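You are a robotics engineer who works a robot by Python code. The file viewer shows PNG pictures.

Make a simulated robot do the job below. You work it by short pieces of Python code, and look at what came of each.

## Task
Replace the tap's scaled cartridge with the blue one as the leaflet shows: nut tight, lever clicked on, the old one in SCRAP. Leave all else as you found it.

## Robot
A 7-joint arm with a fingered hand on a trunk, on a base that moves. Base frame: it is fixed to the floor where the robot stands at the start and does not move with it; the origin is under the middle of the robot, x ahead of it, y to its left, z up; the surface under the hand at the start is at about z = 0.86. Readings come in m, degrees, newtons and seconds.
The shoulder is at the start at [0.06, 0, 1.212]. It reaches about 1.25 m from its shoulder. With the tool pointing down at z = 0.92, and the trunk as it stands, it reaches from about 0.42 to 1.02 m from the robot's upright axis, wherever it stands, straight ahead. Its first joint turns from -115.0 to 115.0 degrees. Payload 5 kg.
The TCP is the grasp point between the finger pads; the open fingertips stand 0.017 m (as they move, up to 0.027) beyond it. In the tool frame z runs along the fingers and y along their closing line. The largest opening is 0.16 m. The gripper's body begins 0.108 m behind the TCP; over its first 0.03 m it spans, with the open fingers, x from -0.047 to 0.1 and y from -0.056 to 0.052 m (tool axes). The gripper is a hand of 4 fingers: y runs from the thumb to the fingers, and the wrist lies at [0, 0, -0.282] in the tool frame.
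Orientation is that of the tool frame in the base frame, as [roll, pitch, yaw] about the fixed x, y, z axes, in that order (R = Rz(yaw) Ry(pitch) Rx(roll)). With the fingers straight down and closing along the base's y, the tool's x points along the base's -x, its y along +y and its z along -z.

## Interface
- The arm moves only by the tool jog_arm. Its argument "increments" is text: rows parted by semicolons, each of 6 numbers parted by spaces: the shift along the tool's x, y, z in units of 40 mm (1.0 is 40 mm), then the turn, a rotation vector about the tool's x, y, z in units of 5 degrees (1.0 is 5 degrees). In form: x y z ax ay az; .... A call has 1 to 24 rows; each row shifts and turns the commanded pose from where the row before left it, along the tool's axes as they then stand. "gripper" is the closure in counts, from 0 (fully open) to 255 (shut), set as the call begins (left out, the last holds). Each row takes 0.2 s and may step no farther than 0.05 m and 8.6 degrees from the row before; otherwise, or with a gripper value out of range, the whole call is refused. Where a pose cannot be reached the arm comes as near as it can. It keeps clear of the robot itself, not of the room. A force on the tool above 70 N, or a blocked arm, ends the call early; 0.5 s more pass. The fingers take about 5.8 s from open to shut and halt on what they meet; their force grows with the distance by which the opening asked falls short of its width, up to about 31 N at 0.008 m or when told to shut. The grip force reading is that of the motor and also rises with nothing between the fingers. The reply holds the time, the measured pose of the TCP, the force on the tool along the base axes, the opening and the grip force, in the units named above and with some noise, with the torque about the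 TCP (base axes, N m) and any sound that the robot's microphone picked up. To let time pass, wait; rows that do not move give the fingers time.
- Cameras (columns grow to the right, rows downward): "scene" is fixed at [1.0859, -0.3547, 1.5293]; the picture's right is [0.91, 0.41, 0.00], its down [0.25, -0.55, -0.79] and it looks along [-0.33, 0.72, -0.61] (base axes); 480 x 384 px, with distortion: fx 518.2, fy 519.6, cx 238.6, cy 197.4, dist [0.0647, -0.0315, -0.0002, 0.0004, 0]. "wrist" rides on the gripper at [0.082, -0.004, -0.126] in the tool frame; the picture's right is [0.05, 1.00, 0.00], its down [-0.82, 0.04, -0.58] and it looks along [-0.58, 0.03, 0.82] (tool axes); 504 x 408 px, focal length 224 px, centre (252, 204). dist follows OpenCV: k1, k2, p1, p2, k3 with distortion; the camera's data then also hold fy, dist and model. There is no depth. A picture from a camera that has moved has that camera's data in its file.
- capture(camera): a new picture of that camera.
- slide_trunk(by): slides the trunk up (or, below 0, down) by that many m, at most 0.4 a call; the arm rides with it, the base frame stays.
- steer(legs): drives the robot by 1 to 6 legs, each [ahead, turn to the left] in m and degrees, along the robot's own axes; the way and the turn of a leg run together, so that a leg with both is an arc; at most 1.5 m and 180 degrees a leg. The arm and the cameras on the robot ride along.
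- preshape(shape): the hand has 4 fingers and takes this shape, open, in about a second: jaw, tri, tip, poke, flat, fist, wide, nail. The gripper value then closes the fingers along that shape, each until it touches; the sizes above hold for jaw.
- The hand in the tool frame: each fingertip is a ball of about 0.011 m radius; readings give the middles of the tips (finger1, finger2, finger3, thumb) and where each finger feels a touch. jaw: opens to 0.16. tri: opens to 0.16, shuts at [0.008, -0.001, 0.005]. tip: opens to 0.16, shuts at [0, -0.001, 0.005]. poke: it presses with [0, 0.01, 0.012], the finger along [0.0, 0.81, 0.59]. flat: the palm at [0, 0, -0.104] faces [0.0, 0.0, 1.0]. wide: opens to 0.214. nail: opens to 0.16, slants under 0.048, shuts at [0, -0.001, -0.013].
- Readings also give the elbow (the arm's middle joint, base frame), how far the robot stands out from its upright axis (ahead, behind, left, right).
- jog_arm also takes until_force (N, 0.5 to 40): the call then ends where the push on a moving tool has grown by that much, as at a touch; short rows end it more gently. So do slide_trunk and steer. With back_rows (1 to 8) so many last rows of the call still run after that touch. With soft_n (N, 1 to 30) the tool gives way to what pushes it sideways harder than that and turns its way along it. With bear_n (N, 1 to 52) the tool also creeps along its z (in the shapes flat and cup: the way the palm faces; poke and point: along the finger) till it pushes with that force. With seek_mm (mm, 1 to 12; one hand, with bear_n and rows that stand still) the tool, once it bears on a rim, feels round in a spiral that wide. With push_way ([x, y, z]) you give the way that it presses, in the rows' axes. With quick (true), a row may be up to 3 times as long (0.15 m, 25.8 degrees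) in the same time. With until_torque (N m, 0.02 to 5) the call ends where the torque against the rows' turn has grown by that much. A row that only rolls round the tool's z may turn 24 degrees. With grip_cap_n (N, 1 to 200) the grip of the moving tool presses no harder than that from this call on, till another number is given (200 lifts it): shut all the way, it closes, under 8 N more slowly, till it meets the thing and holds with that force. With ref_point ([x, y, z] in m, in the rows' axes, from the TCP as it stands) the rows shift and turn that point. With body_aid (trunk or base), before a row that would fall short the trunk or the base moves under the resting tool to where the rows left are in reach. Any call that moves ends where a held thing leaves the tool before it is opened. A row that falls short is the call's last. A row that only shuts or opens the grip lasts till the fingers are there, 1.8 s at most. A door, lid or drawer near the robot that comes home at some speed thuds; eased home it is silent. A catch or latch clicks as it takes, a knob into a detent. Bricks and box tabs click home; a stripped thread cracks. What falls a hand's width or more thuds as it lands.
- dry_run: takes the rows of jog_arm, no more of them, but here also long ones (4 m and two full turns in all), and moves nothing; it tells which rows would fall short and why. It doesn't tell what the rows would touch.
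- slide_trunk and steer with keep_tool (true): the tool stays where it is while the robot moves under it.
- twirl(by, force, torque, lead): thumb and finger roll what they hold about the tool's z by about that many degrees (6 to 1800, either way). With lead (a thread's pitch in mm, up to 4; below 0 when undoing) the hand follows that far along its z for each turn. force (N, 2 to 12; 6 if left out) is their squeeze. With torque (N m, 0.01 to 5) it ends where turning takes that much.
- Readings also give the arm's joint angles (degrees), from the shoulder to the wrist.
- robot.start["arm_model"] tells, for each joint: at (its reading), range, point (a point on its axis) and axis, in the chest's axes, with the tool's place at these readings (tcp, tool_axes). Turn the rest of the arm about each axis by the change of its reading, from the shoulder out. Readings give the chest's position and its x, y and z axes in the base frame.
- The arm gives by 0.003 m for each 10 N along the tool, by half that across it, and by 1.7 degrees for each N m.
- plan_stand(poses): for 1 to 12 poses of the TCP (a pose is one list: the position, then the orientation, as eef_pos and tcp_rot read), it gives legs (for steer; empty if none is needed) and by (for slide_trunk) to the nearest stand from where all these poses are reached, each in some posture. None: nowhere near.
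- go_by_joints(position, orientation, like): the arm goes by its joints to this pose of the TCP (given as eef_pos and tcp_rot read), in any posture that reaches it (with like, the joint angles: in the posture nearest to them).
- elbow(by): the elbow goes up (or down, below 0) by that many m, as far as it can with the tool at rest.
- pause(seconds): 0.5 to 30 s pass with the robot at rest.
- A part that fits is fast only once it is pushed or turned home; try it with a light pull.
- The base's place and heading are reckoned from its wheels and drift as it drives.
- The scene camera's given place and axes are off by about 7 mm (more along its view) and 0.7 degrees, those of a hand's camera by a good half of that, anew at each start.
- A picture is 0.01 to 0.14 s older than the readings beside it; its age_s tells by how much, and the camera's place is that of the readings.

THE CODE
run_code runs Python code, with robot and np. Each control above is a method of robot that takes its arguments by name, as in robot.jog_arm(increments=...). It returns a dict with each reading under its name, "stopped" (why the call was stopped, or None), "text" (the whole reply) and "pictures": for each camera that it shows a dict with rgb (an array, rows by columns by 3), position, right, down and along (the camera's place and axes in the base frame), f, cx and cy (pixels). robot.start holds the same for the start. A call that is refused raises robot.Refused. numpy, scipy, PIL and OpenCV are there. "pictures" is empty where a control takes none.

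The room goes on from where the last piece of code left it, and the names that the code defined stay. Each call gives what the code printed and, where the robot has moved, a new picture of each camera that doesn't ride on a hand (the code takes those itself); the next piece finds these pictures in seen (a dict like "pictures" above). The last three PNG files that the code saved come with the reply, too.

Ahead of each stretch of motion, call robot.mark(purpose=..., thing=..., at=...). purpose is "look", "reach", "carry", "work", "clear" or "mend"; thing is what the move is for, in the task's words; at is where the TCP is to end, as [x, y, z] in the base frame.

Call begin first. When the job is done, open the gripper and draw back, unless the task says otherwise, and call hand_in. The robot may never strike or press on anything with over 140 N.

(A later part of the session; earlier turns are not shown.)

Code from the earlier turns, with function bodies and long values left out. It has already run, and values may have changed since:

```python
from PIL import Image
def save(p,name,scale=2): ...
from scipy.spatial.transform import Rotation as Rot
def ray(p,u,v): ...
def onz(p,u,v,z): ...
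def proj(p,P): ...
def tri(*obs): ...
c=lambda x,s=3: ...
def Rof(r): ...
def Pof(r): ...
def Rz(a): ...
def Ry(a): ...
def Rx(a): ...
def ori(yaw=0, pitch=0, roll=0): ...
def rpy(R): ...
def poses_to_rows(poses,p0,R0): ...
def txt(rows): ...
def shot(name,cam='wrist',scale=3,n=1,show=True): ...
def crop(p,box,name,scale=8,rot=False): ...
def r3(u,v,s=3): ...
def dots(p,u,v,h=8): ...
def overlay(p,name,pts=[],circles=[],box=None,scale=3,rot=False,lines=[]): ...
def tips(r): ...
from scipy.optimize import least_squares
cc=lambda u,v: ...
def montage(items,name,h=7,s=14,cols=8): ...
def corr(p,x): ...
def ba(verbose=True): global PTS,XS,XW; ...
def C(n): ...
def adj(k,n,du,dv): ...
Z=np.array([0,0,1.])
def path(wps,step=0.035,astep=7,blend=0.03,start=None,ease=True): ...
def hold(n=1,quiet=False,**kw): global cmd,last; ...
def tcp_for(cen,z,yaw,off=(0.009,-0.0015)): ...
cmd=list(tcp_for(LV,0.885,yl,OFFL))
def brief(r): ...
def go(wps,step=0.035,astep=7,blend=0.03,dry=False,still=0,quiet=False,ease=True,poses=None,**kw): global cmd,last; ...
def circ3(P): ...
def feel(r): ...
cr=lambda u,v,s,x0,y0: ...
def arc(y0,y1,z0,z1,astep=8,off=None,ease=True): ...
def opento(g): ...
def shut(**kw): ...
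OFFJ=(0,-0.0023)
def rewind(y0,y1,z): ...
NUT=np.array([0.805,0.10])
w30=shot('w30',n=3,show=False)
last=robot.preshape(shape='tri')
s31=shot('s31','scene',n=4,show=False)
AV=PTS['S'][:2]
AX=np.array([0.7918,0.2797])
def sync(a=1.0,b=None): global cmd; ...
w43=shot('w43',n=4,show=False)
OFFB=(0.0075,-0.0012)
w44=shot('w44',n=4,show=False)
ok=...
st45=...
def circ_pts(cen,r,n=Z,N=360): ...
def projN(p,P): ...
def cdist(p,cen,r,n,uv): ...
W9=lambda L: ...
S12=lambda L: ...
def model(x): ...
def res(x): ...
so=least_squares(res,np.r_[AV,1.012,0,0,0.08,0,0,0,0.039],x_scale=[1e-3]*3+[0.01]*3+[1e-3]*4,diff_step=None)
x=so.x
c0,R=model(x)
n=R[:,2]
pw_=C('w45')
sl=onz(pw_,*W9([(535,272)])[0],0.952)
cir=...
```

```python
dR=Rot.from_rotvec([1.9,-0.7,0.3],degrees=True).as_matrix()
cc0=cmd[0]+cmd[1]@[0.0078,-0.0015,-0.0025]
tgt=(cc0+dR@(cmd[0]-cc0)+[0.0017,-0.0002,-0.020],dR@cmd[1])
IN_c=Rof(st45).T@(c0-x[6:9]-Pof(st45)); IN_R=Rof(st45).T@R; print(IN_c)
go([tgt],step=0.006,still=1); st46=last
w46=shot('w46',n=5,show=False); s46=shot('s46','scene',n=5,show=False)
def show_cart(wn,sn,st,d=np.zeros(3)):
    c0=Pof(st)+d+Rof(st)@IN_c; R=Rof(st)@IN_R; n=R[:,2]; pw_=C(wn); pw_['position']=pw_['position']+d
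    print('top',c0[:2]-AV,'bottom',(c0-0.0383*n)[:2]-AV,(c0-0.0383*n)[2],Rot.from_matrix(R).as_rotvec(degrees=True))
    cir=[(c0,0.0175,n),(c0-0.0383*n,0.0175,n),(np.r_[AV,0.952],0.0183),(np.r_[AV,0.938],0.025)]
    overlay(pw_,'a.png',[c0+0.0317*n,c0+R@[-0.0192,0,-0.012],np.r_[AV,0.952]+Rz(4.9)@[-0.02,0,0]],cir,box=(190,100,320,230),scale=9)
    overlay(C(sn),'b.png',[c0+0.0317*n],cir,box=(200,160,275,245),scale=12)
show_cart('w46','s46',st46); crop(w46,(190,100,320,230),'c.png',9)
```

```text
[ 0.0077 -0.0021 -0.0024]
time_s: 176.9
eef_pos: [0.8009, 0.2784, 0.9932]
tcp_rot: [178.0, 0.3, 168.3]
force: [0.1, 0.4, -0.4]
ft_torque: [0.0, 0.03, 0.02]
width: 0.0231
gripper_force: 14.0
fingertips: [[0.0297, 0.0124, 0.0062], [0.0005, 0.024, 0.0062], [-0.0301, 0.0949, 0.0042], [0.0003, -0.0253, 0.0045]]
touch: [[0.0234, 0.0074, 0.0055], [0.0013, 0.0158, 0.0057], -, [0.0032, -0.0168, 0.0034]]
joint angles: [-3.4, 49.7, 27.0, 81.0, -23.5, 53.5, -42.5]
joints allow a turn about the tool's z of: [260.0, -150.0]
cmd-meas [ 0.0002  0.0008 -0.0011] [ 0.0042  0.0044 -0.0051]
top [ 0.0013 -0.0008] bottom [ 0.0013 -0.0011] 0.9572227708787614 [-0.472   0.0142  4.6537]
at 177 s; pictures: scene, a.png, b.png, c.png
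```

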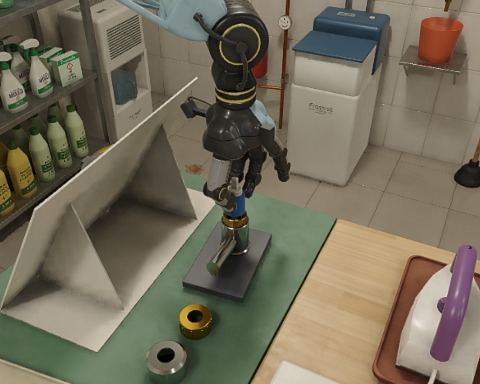

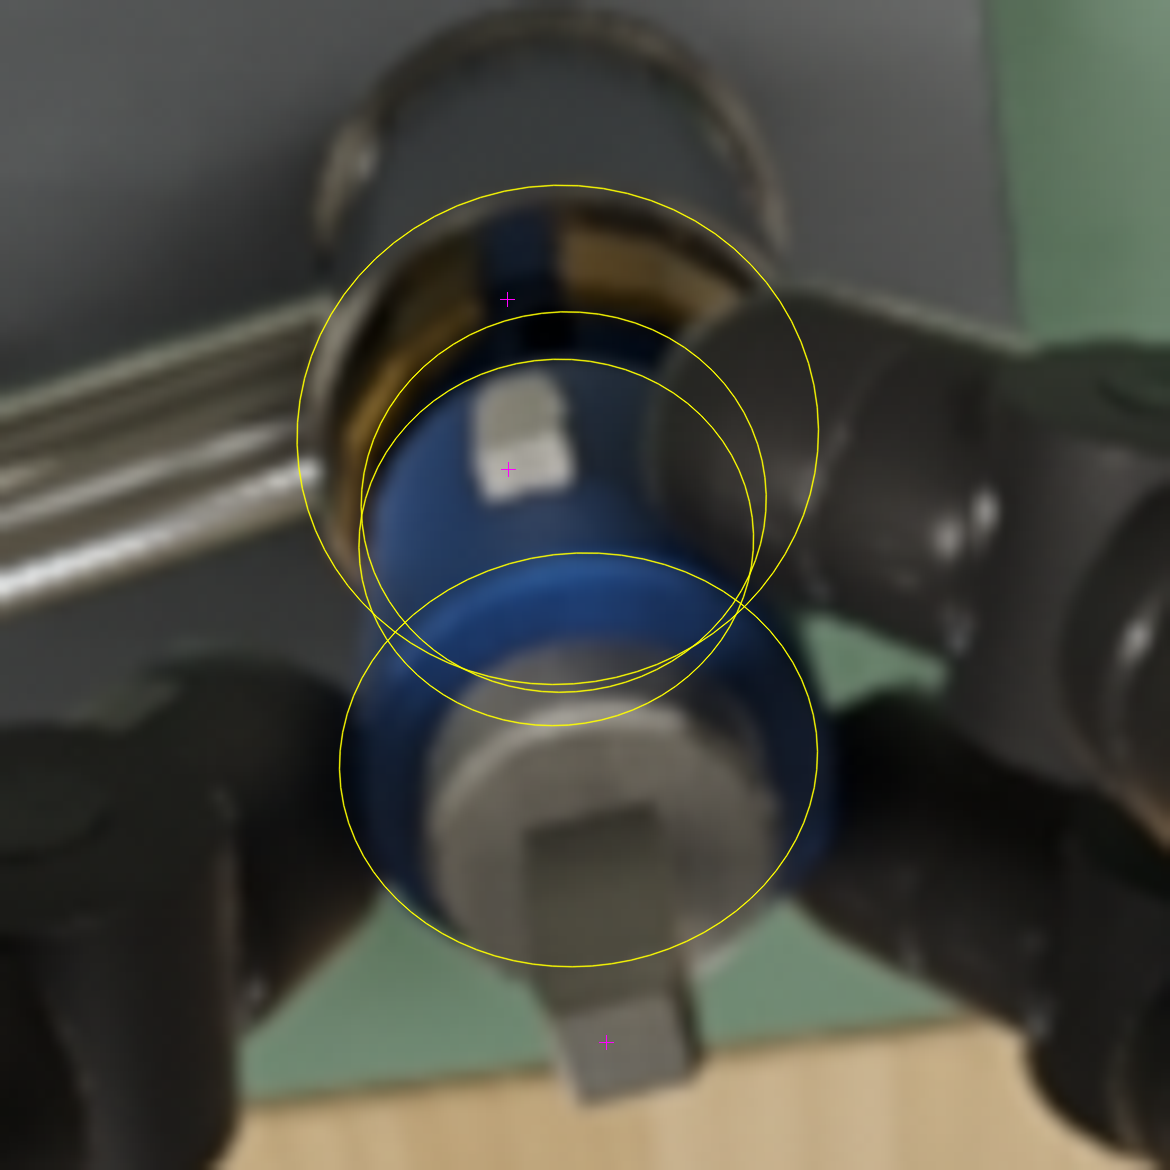

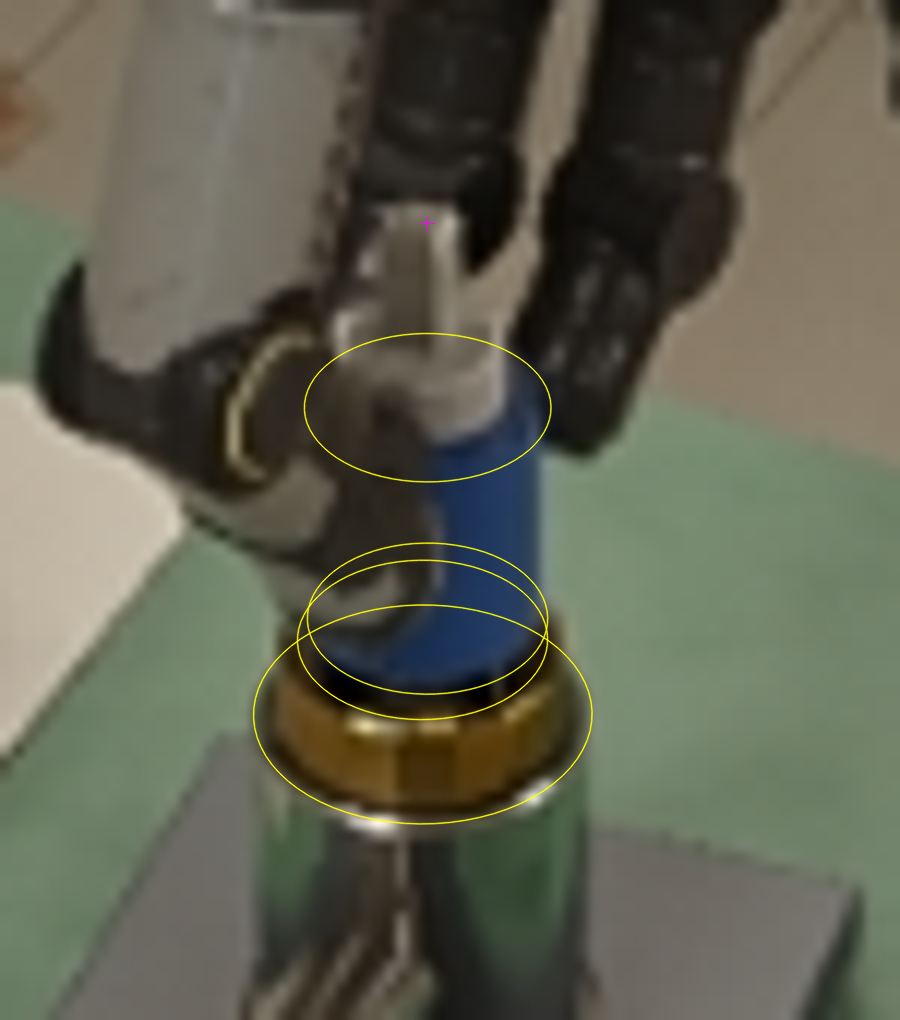

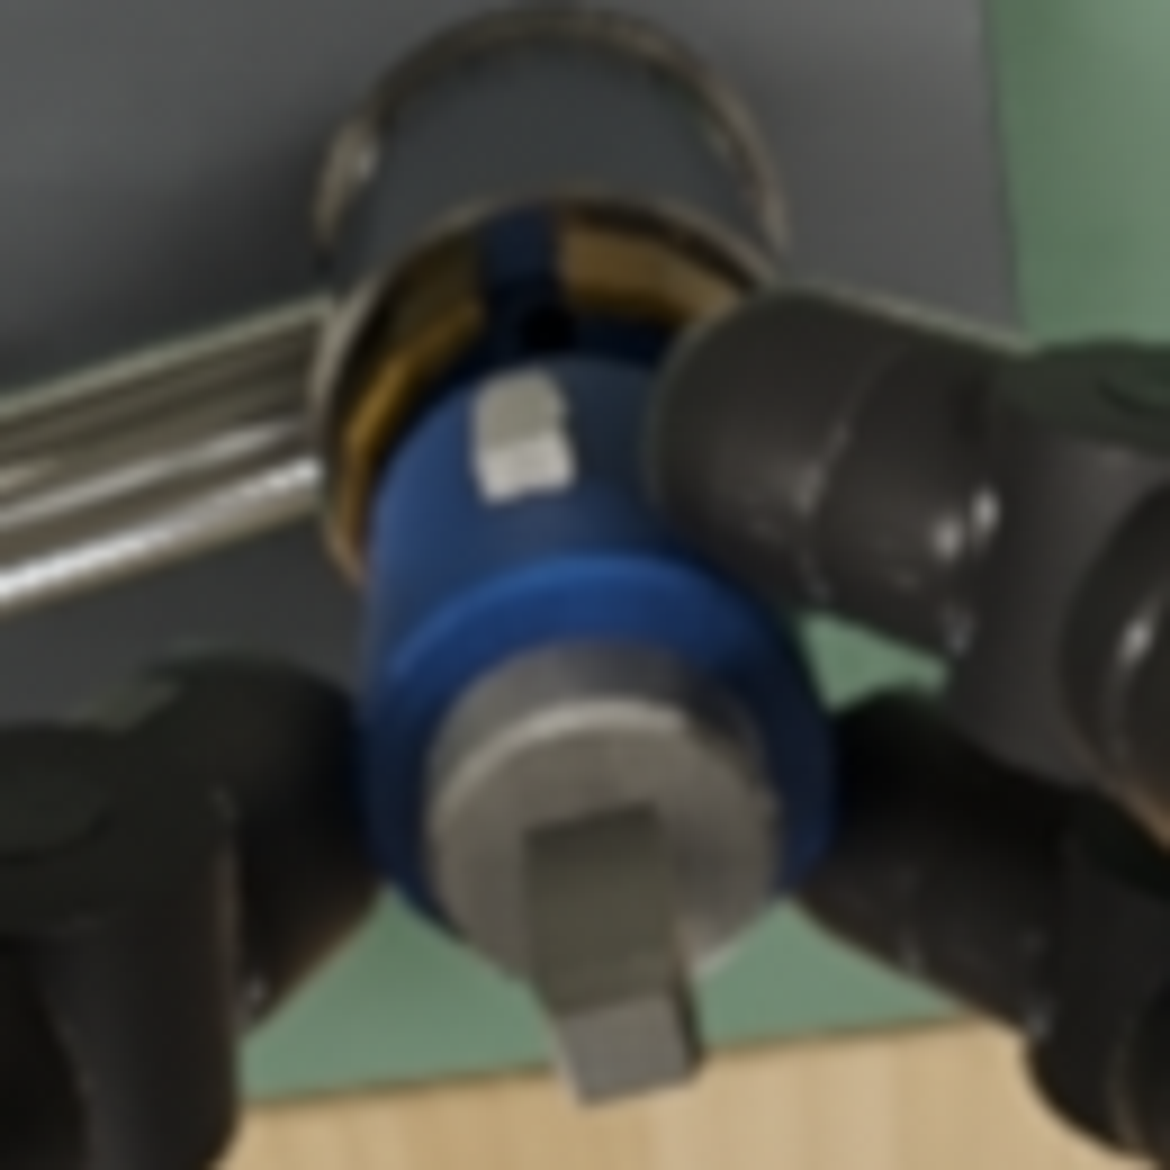

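```python
robot.mark(purpose='work',thing='blue cartridge',at=list(np.r_[cmd[0][:2],0.968]))
go([(cmd[0]+[-0.0003,0.0005,-0.002],cmd[1]),(np.r_[cmd[0][:2]+[-0.0003,0.0005],0.9665],cmd[1])],step=0.002,blend=0.001,until_force=3.5); st47=last
w47=shot('w47',n=4,show=False); s47=shot('s47','scene',n=4,show=False)
crop(w47,(190,100,320,230),'a.png',9); crop(s47,(200,170,275,255),'b.png',12)
```

```text
time_s: 180.6
eef_pos: [0.8003, 0.2784, 0.9708]
tcp_rot: [177.8, 0.3, 168.2]
force: [-0.5, -0.4, 0.0]
ft_torque: [0.02, 0.08, 0.01]
width: 0.0233
gripper_force: 14.0
fingertips: [[0.0297, 0.0124, 0.0062], [0.0005, 0.024, 0.0062], [-0.0301, 0.0949, 0.0042], [-0.0004, -0.0257, 0.0027]]
touch: [[0.0248, 0.0076, 0.0082], [0.0028, 0.0163, 0.0054], -, [0.003, -0.0173, 0.0044]]
joint angles: [-3.8, 51.3, 26.4, 81.2, -24.0, 51.7, -42.2]
joints allow a turn about the tool's z of: [260.0, -150.0]
stopped in row 16: the force on the tool changed by as much as was asked; the commanded pose now lies on the row's line, as far along as the tool got
cmd-meas [ 0.0005  0.0013 -0.    ] [-0.1916  0.0451  0.0939]
at 181 s; pictures: scene, a.png, b.png
```

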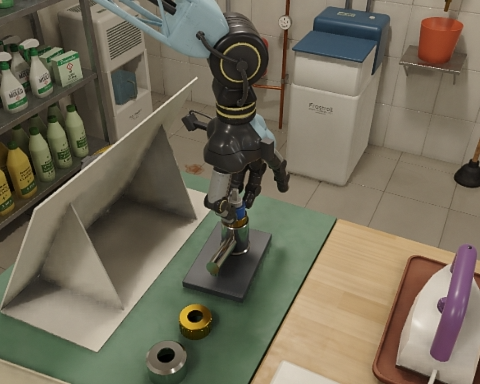

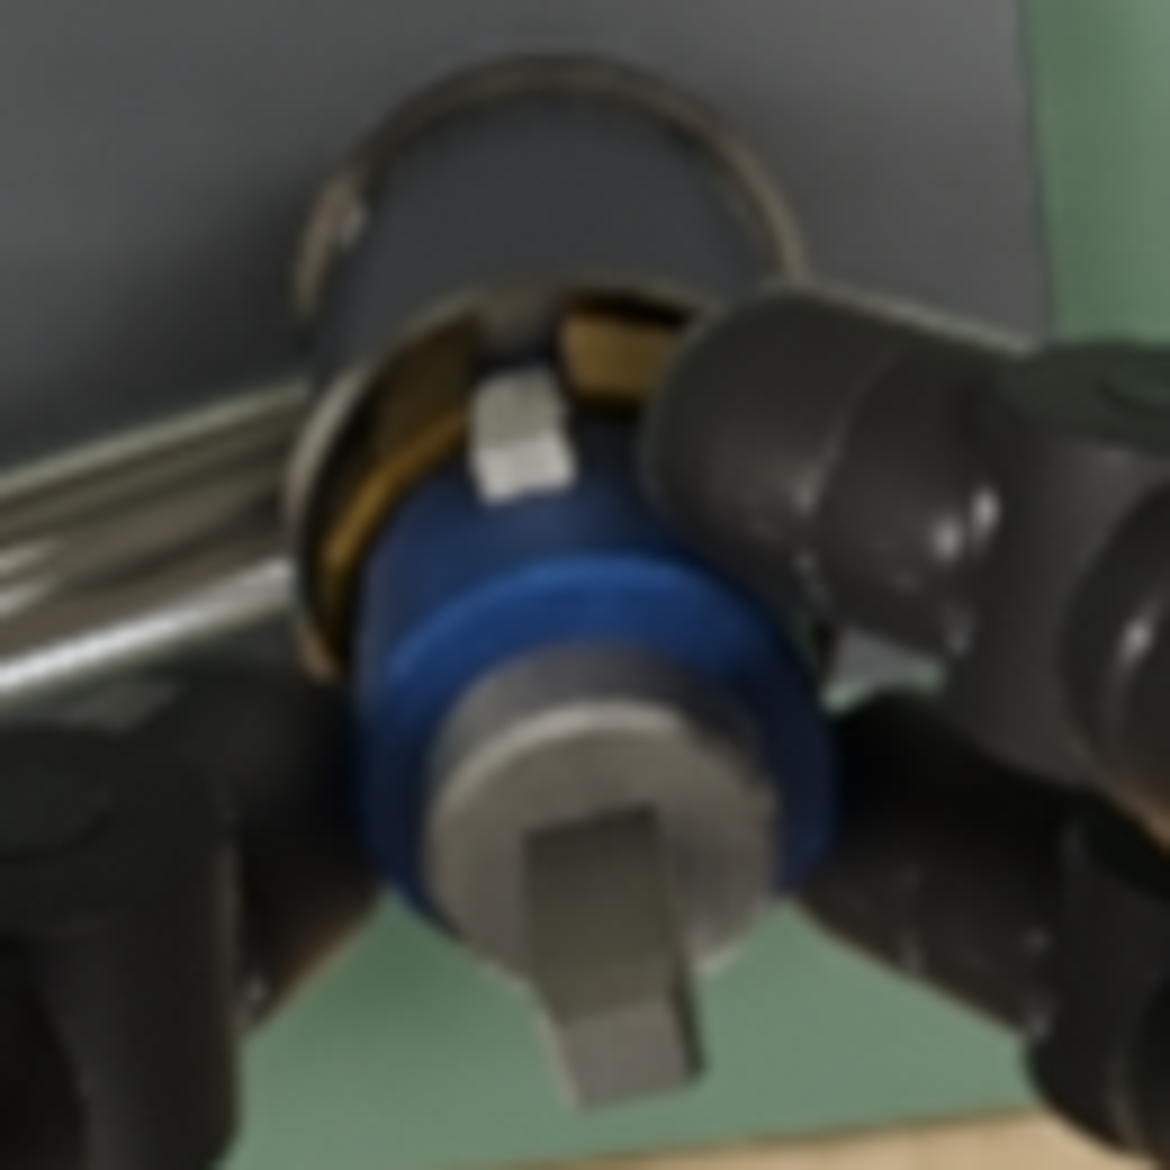

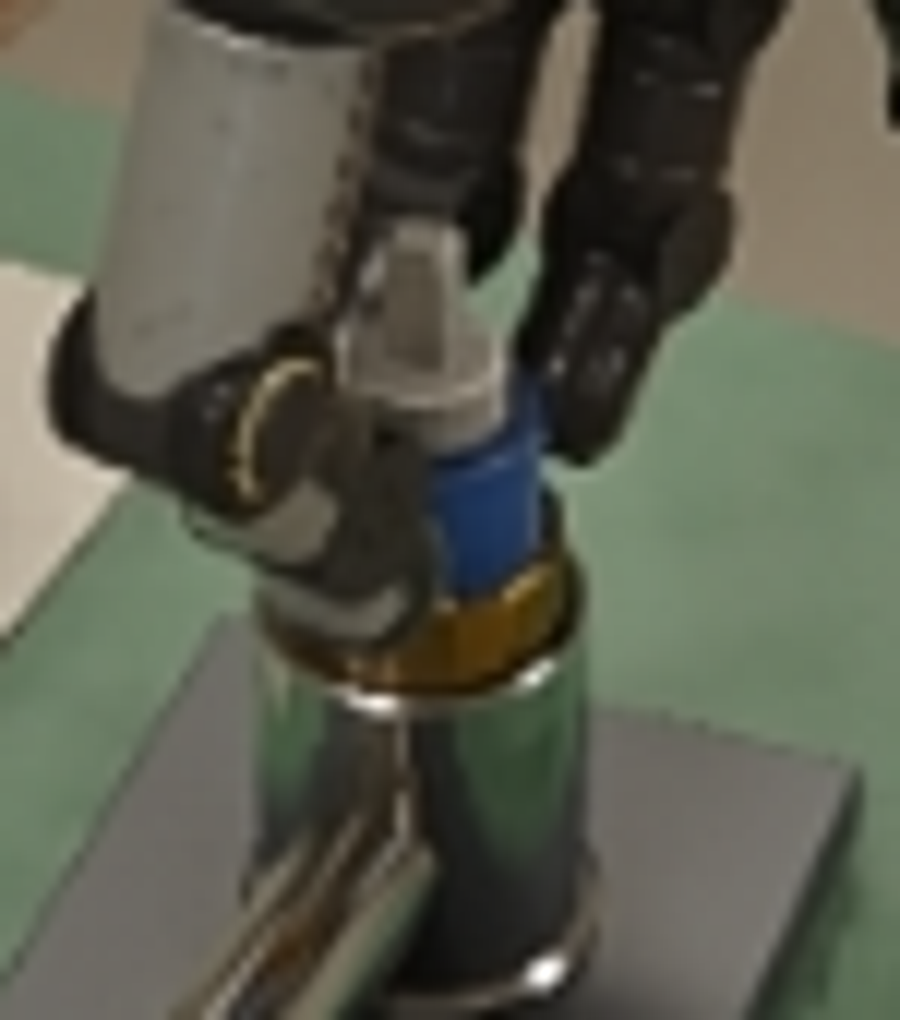

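```python
robot.mark(purpose='clear',thing='blue cartridge',at=list(cmd[0]+0.06*Z))
opento(175); brief(last); st48=last
w48=shot('w48',n=4,show=False); s48=shot('s48','scene',n=4,show=False)
crop(w48,(190,100,320,230),'a.png',9)
cir=[(np.r_[AV,z],r) for z,r in [(0.9745,0.012),(0.9635,0.0175)]]
overlay(C('s48'),'b.png',[PTS['S']],cir,box=(200,180,275,265),scale=12)
```

```text
time_s: 182.2
eef_pos: [0.8004, 0.2784, 0.9705]
tcp_rot: [177.9, 0.3, 168.2]
force: [0.7, 0.4, 0.5]
mean force: [-0.13, -0.01, 0.67]
ft_torque: [0.01, 0.0, 0.01]
width: 0.0515
gripper_force: 0.0
fingertips: [[0.0298, 0.0364, 0.0062], [-0.0003, 0.0358, 0.0074], [-0.0298, 0.1234, -0.0149], [-0.0002, -0.0392, 0.0051]]
joint angles: [-3.9, 51.3, 26.3, 81.2, -24.0, 51.6, -42.1]
joints allow a turn about the tool's z of: [260.0, -150.0]
at 182 s; pictures: scene, a.png, b.png
```

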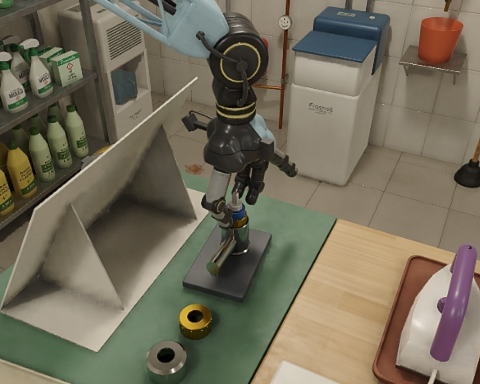

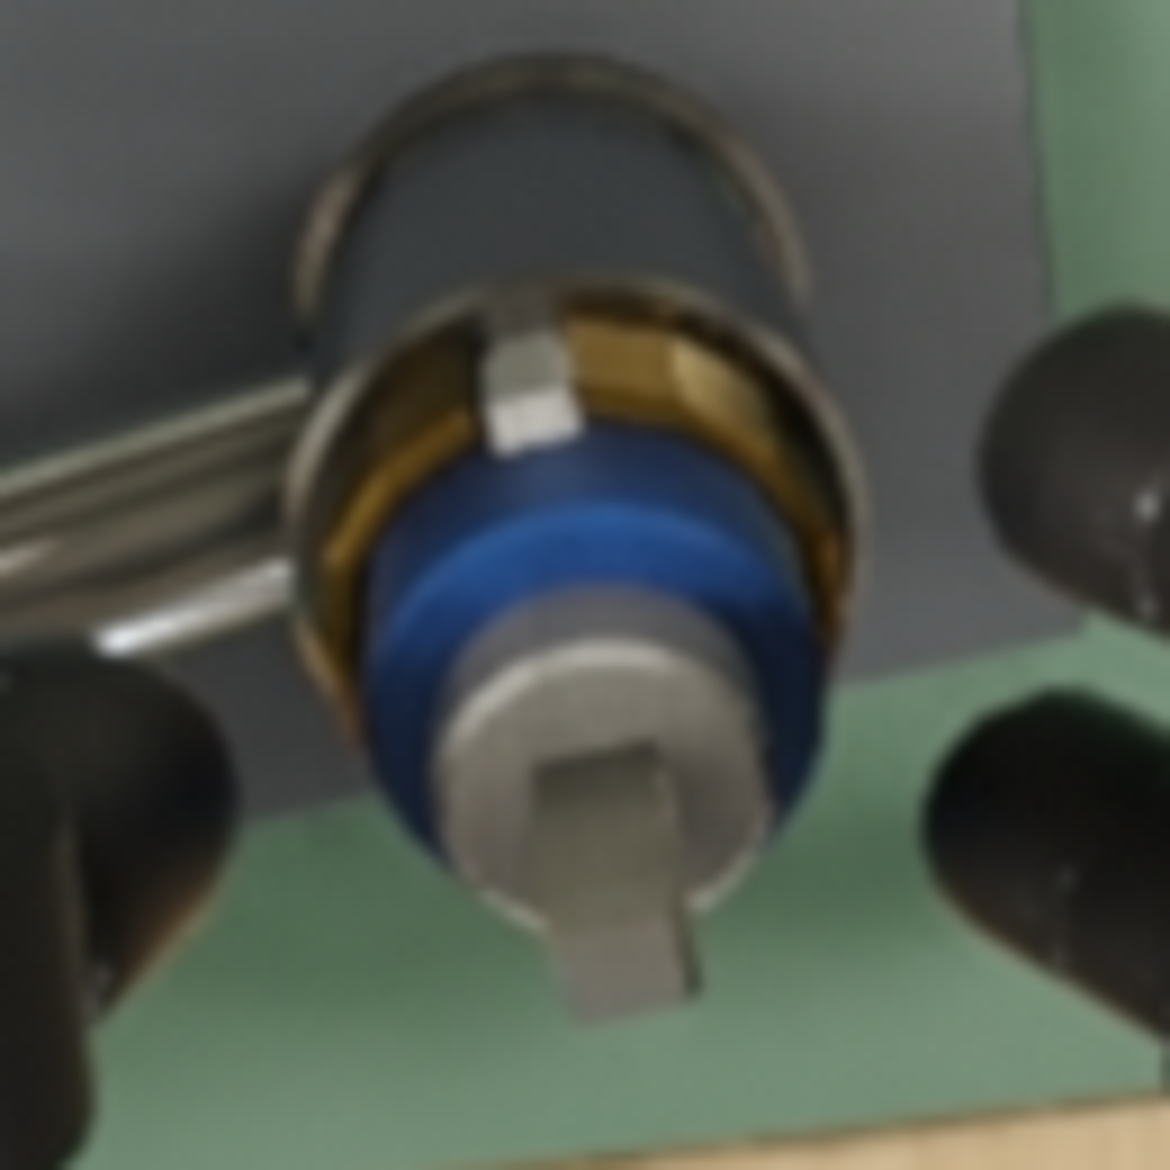

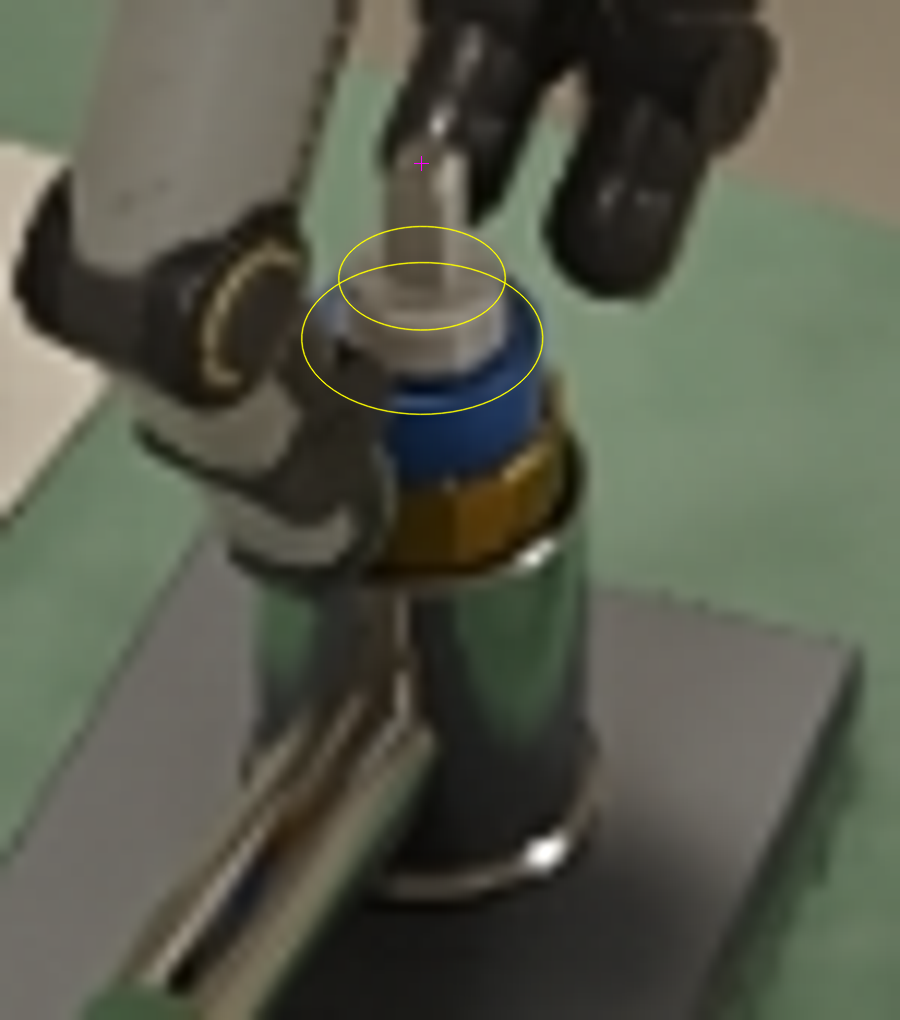

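```python
go([(cmd[0]+0.05*Z,cmd[1]),([0.803,0.22,1.04],ori(-35)),tcp_for(NUT,1.0,-60,OFFJ)],blend=0.012,step=0.03,quiet=True)
robot.mark(purpose='reach',thing='nut',at=list(tcp_for(NUT,0.8805,-60,OFFJ)[0]))
last=robot.preshape(shape='jaw'); print(Pof(last),last['tcp_rot'])
w49=shot('w49',n=4,show=False); s49=shot('s49','scene',n=5,show=False)
crop(w49,(170,60,340,230),'a.png',7)
im=np.hstack([np.array(Image.fromarray(q['rgb']).crop((212,185,260,235)).resize((672,700),Image.BICUBIC)) for q in (s31,s49)]); Image.fromarray(im).save('b.png')
crop(w30,(190,130,320,250),'c.png',8)
```

```text
cmd-meas [0.0008 0.0032 0.0013] [-0.2602 -0.1493  0.3   ]
[0.8065 0.0978 0.9989] [180.0, -0.2, 119.7]
at 186 s; pictures: scene, a.png, b.png, c.png
```

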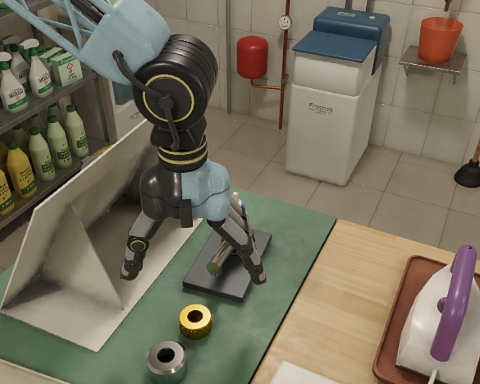

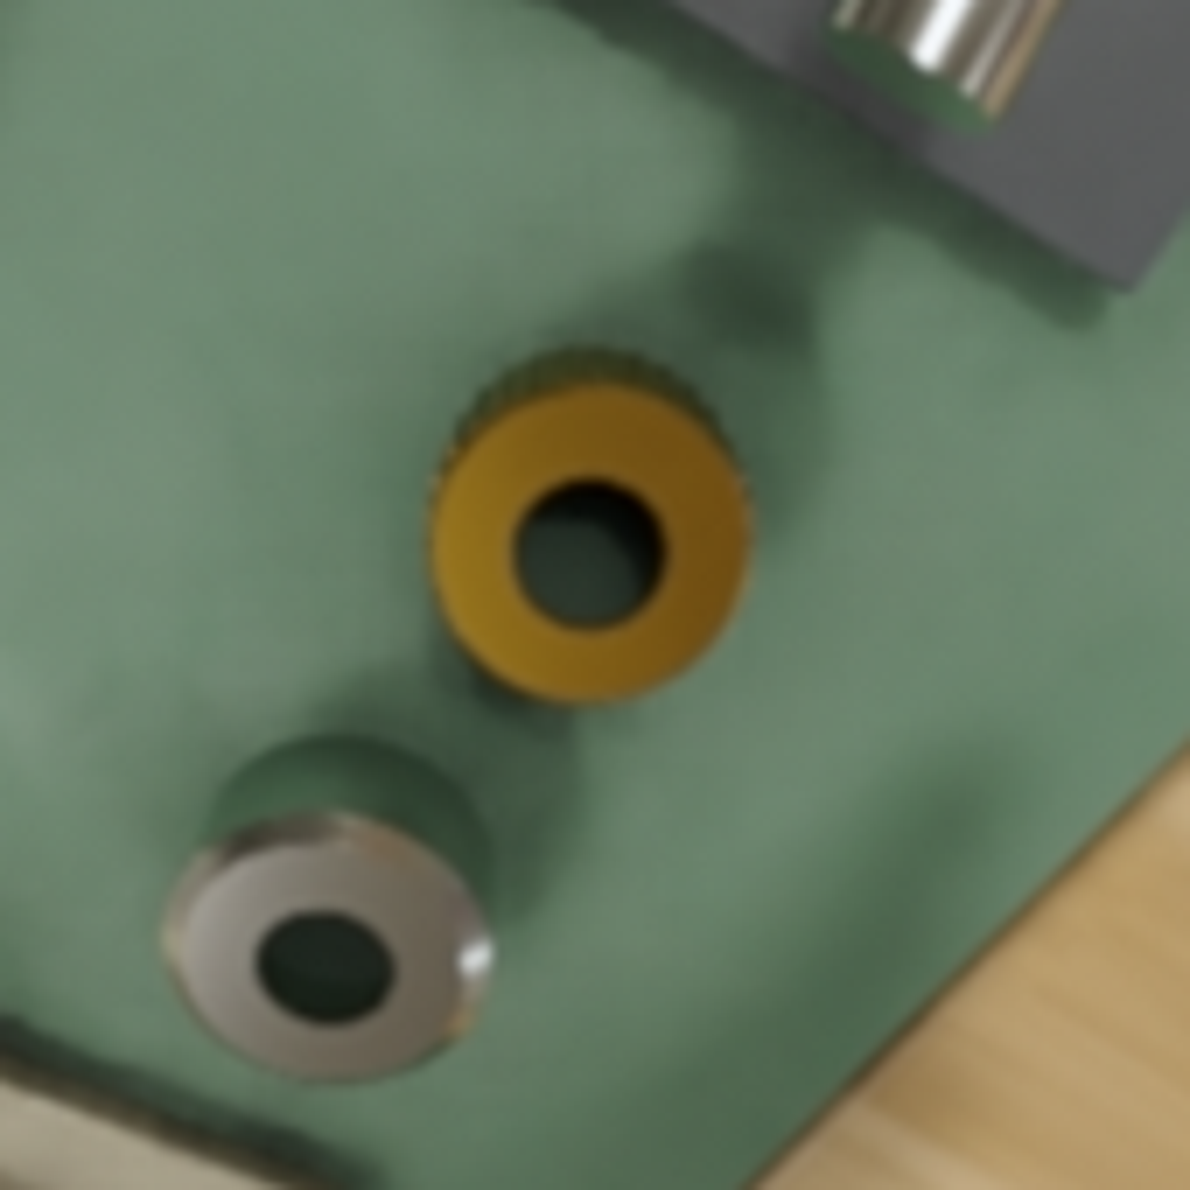

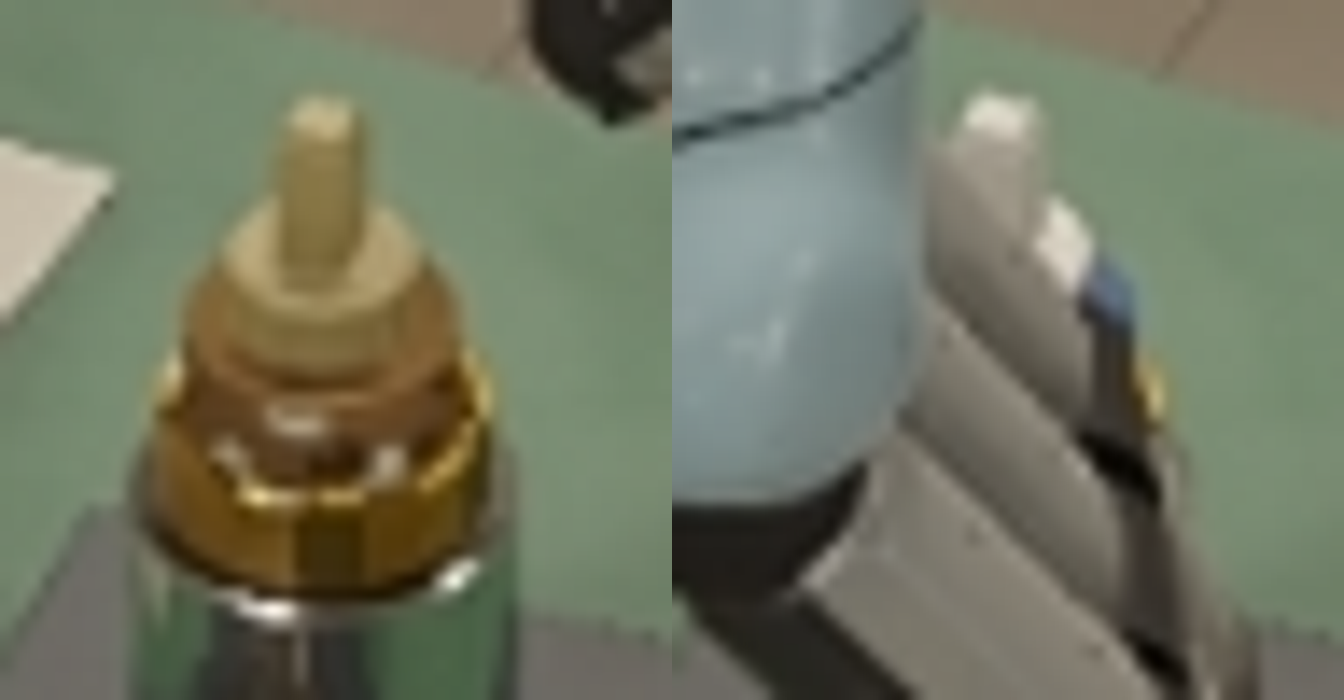

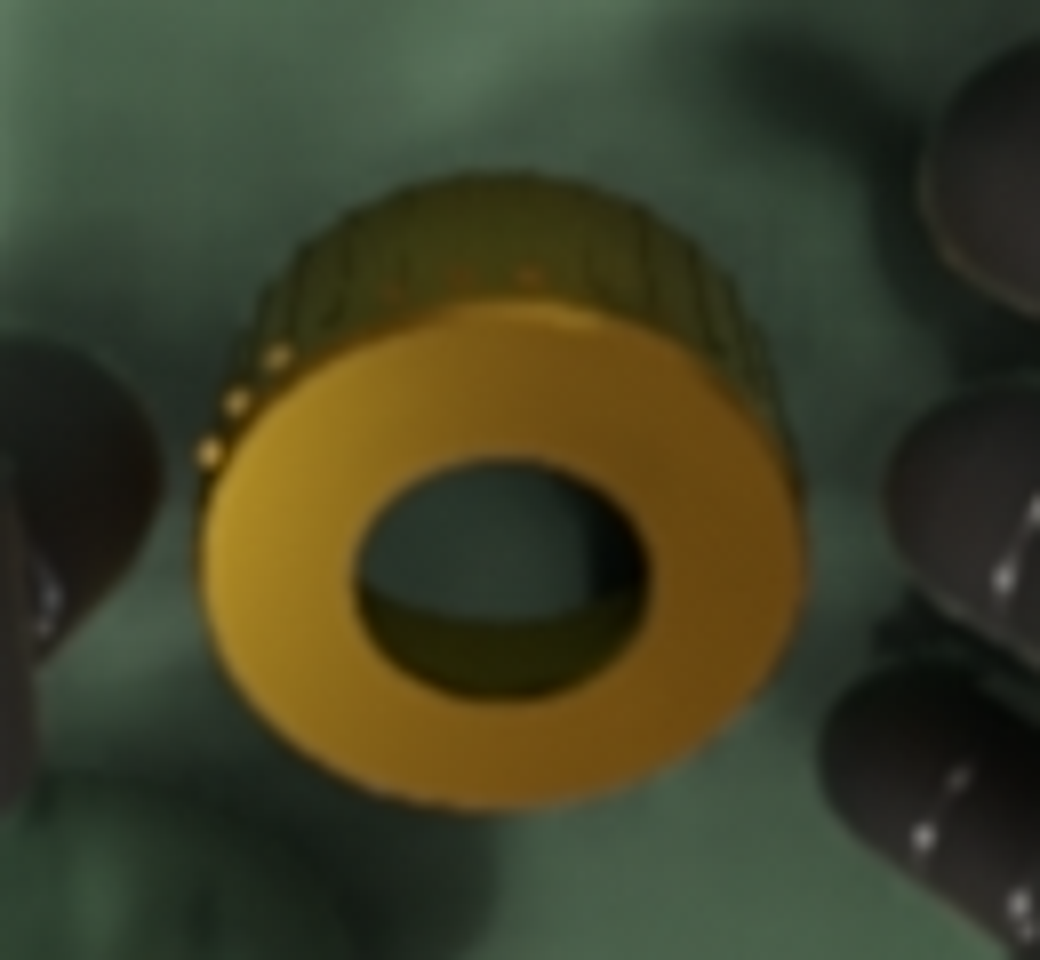

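```python
a=onz(C('w49'),*cr(590,555,7,170,60),0.885); b=onz(C('w30'),*cr(502,586,8,190,130),0.885); print(a,b)
NUT2=(a+b)[:2]/2
sync(0.5,0.6)
go([tcp_for(NUT2,0.8812,-60,(0,-0.002))],step=0.0075,gripper=152); st50=last
w50=shot('w50',n=4,show=False); crop(w50,(190,130,320,250),'c.png',8)
print('want',(proj(C('w50'),Pof(last)+Rof(last)@[0,-0.002,Pof(last)[2]-0.885])+0.5-[190,130])*8)
```

```text
[0.8061 0.0962 0.885 ] [0.8074 0.0949 0.885 ]
time_s: 189.8
eef_pos: [0.8081, 0.0971, 0.8817]
tcp_rot: [180.0, -0.3, 119.7]
force: [0.4, 0.1, -0.4]
ft_torque: [0.0, 0.0, 0.0]
width: 0.0643
gripper_force: 0.1
fingertips: [[0.0293, 0.0428, 0.0063], [0.0003, 0.0427, 0.0057], [-0.0303, 0.0434, 0.0065], [-0.0004, -0.0456, 0.0044]]
joint angles: [0.9, 53.0, 12.5, 86.9, -14.6, 41.7, -12.2]
joints allow a turn about the tool's z of: [230.0, -190.0]
cmd-meas [ 0.0004 -0.0006 -0.0005] [-0.2602 -0.1493  0.3   ]
want [509.9174 526.9206]
at 190 s; pictures: scene, c.png
```

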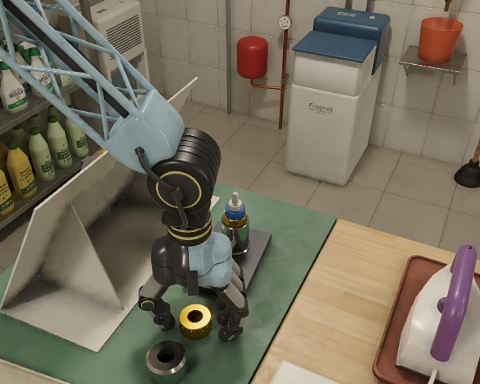

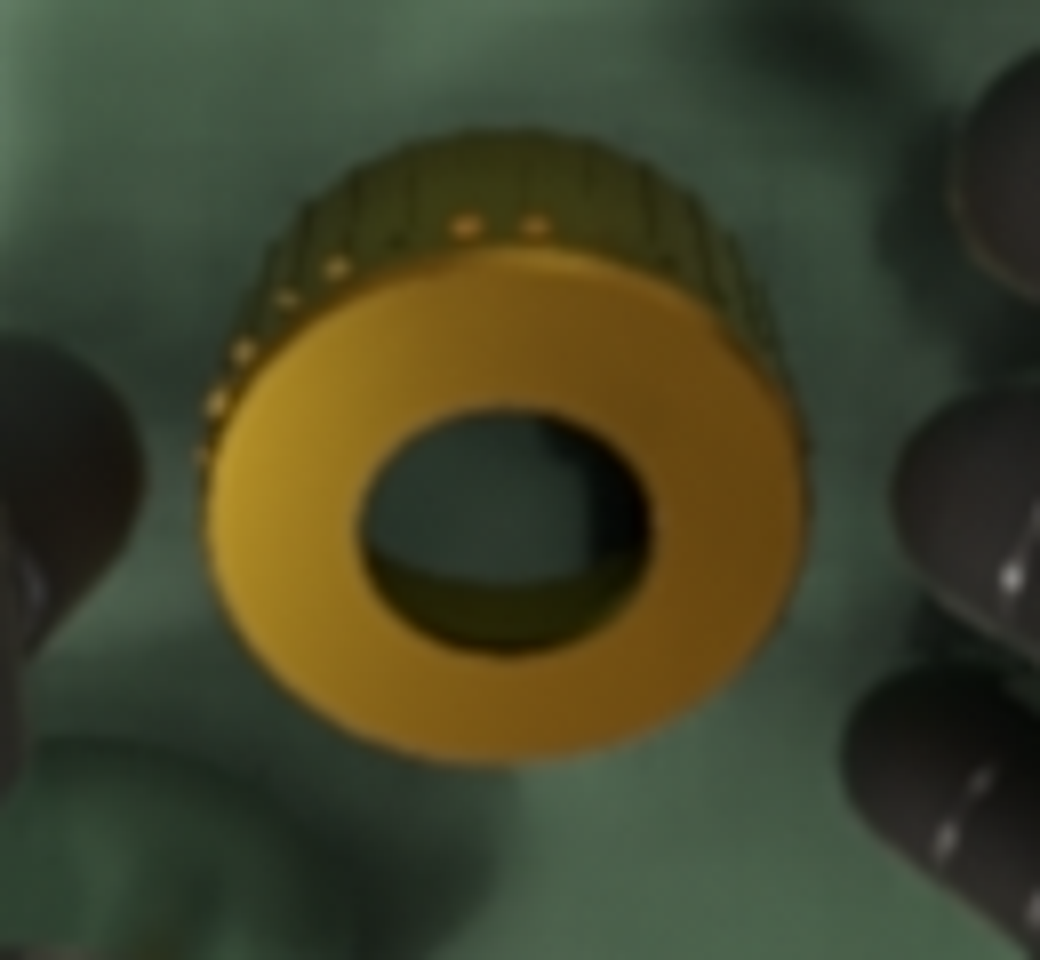

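```python
sync(0.3,0.7)
shut(grip_cap_n=20); feel(last); st51=last
robot.mark(purpose='carry',thing='nut',at=list(tcp_for(AX,0.970,70,OFFJ)[0]))
W=[(cmd[0]+0.075*Z,cmd[1]),([0.808,0.12,1.02],ori(-35)),([0.803,0.24,1.055],ori(40)),tcp_for(AX,1.04,66,OFFJ),tcp_for(AX,1.02,70,OFFJ)]
go(W,astep=8.4,blend=0.015,step=0.03); st52=last
w52=shot('w52',n=4,show=False); crop(w52,(190,100,320,240),'a.png',8)
s52=shot('s52','scene',n=5,show=False); crop(s52,(200,160,275,245),'b.png',12)
```

```text
time_s: 192.6
eef_pos: [0.8077, 0.0969, 0.8812]
tcp_rot: [180.0, -0.3, 119.7]
force: [-1.1, -0.3, -0.2]
mean force: [0.04, 0.17, 0.04]
ft_torque: [0.0, 0.02, 0.04]
width: 0.0334
gripper_force: 14.1
fingertips: [[0.0294, 0.0149, 0.0067], [0.0003, 0.0328, 0.006], [-0.0302, 0.0119, 0.0061], [0.0, -0.0362, 0.004]]
touch: [[0.0242, 0.0087, 0.0061], [-0.0002, 0.024, 0.0058], [-0.0232, 0.0074, 0.0057], [0.0012, -0.027, 0.0042]]
joint angles: [0.9, 53.0, 12.4, 87.0, -14.6, 41.6, -12.2]
joints allow a turn about the tool's z of: [230.0, -190.0]
tips circle [-0.0009 -0.0017] 0.034515213009332475 [0.8067 0.0953 0.8812]
time_s: 197.3
eef_pos: [0.7903, 0.2808, 1.0178]
tcp_rot: [-179.7, 0.2, -109.8]
force: [0.1, 0.3, -0.7]
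ft_torque: [0.0, -0.01, -0.03]
width: 0.0321
gripper_force: 19.8
fingertips: [[0.0294, 0.0149, 0.0067], [0.0006, 0.0322, 0.0057], [-0.0296, 0.0116, 0.0067], [0.0, -0.0362, 0.004]]
touch: [[0.0246, 0.0081, 0.0073], [-0.0001, 0.0243, 0.0066], [-0.023, 0.0082, 0.0054], [0.0021, -0.0266, 0.0036]]
joint angles: [5.0, 52.7, 44.0, 81.6, -39.4, 61.1, -113.5]
joints allow a turn about the tool's z of: [340.0, -70.0]
cmd-meas [-0.0007 -0.0003  0.0022] [-0.0859  0.3502 -0.1995]
at 197 s; pictures: scene, a.png, b.png
```

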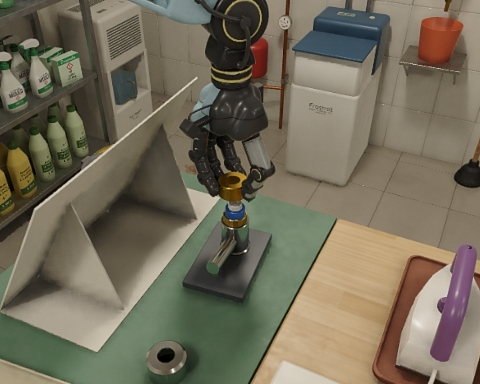

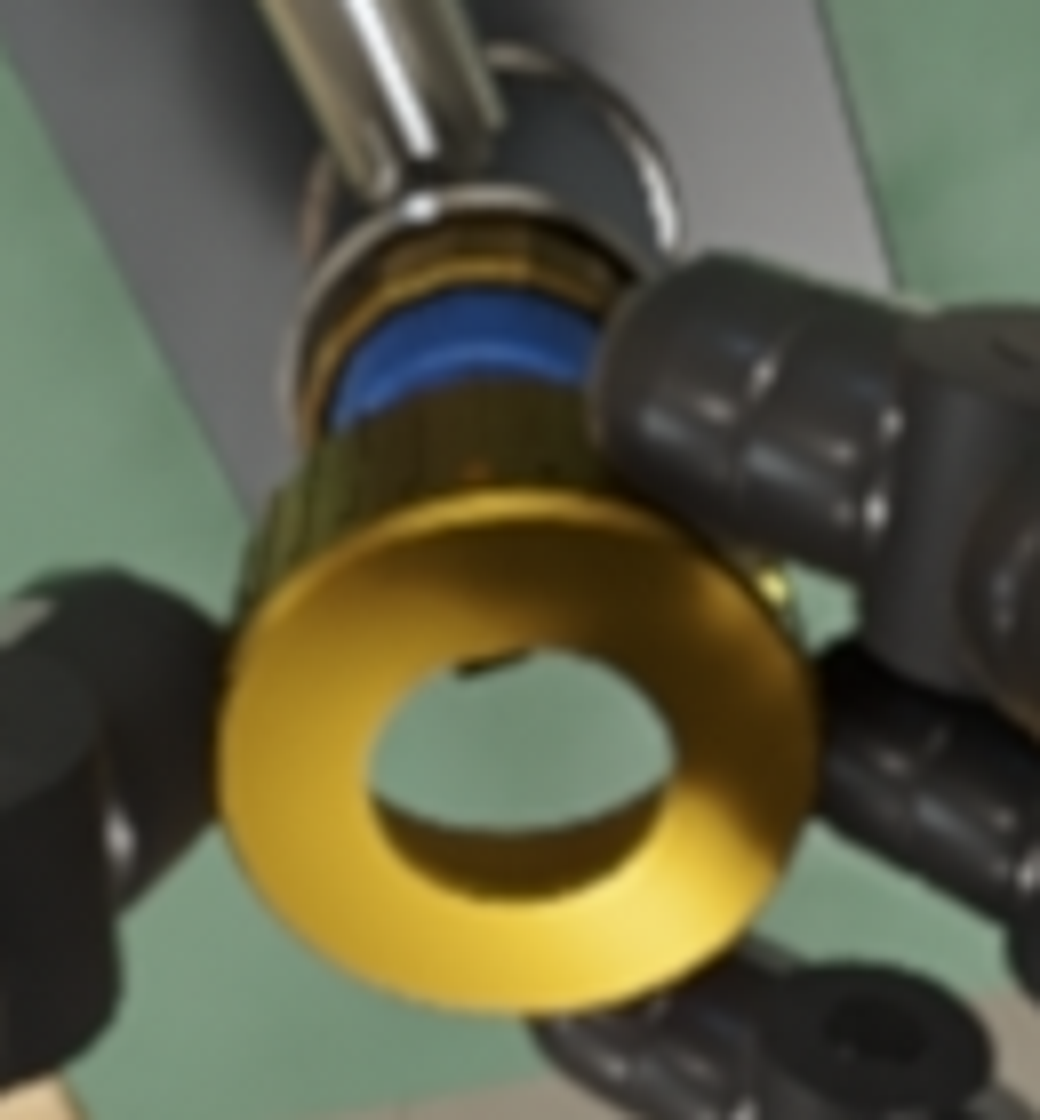

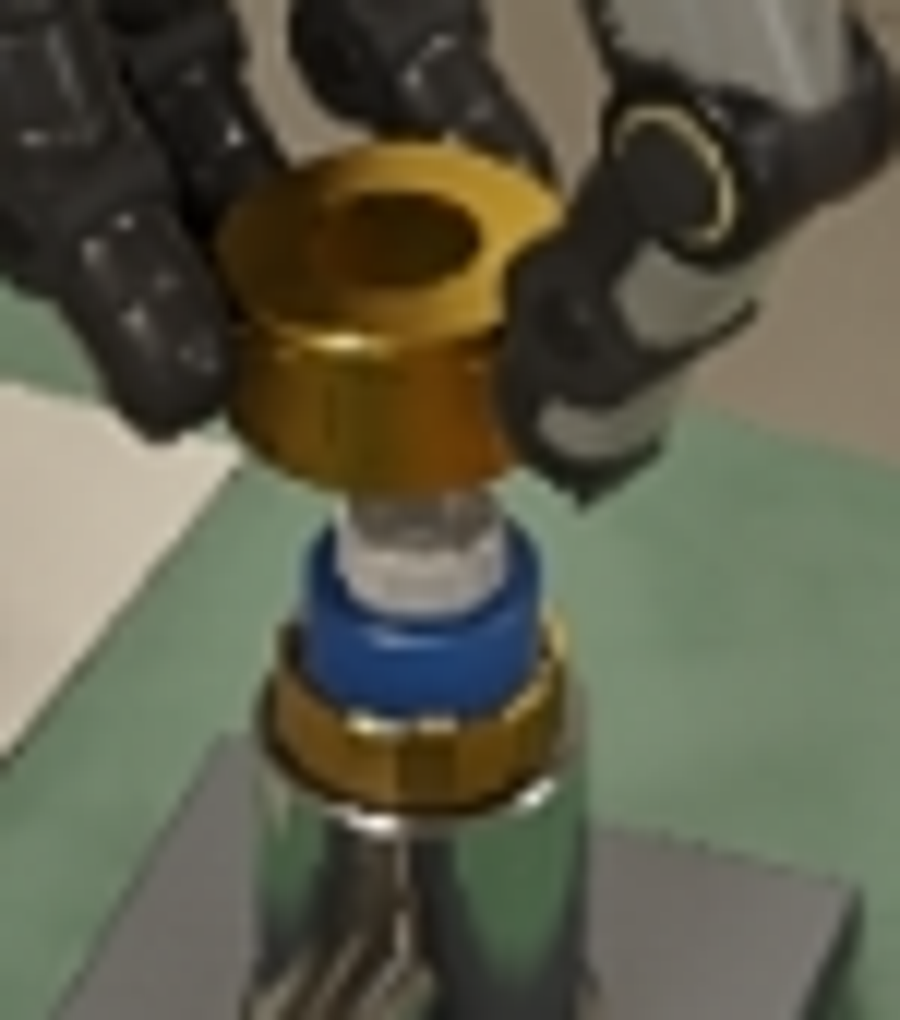

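```python
def fit_ring(wn,sn,wobs,sobs,tobs,z0):
    def res(x):
        c0=x[:3]; n=Rot.from_rotvec([x[3],x[4],0]).as_matrix()[:,2]; pw_=C(wn); pw_['position']=pw_['position']+x[5:8]; ps_=C(sn)
        r=list(x[5:8]/0.001*0.4)+list(x[3:5]/0.02*0.5)
        for dz,rad,L in wobs: r+=cdist(pw_,c0+dz*n,rad,n,L)
        for dz,rad,L in sobs: r+=list(1.5*np.array(cdist(ps_,c0+dz*n,rad,n,L)))
        for z,rad,L in tobs: r+=cdist(pw_,np.r_[AV,z],rad,Z,L) if rad else list(proj(pw_,np.r_[AV,z])-L[0])
        return np.array(r)
    so=least_squares(res,np.r_[AV,z0,0,0,0,0,0],x_scale=[1e-3]*3+[0.01]*2+[1e-3]*3); x=so.x
    print('top-axis',x[:2]-AV,'z',x[2],'tilt',np.degrees(x[3:5]),'cam',x[5:],'\n',so.fun.round(1)); return x
W8=lambda L:[np.array(cr(u,v,8,190,100)) for u,v in L]
xn=fit_ring('w52','s52',[(-0.0005,0.0249,W8([(218,760),(818,745),(520,490),(515,1015)])),(0,0.0126,W8([(368,778),(678,768),(525,645),(520,905)])),(-0.025,0.0252,W8([(500,372),(330,435)]))],
 [(-0.0005,0.0249,S12([(218,245),(395,142),(395,348)])),(0,0.0126,S12([(312,240),(483,240),(397,189),(397,289)])),(-0.025,0.0252,S12([(400,497),(226,400)]))],
 [(0.938,0.025,W8([(280,385),(490,188)])),(0.9632,0.0175,W8([(490,338),(370,385)])),(0.952,0.018,W8([(495,290),(350,350)]))],1.021)
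```

```text
top-axis [-0.0038  0.    ] z 1.0223593997020712 tilt [ 0.395  -1.6701] cam [-0.0004 -0.0009 -0.0012] 
 [-0.2 -0.4 -0.5  0.2 -0.7 -0.4 -0.7  0.5  0.6 -0.3  0.5 -0.1  0.2  0.2  0.3 -0.1 -0.  -0.2 -0.8 -0.3 -0.1 -0.6  0.5 -0.1  0.1  0.  -0.8 -0.8  0.2
  1. ]
at 197 s; pictures: none, as the robot has not moved
```

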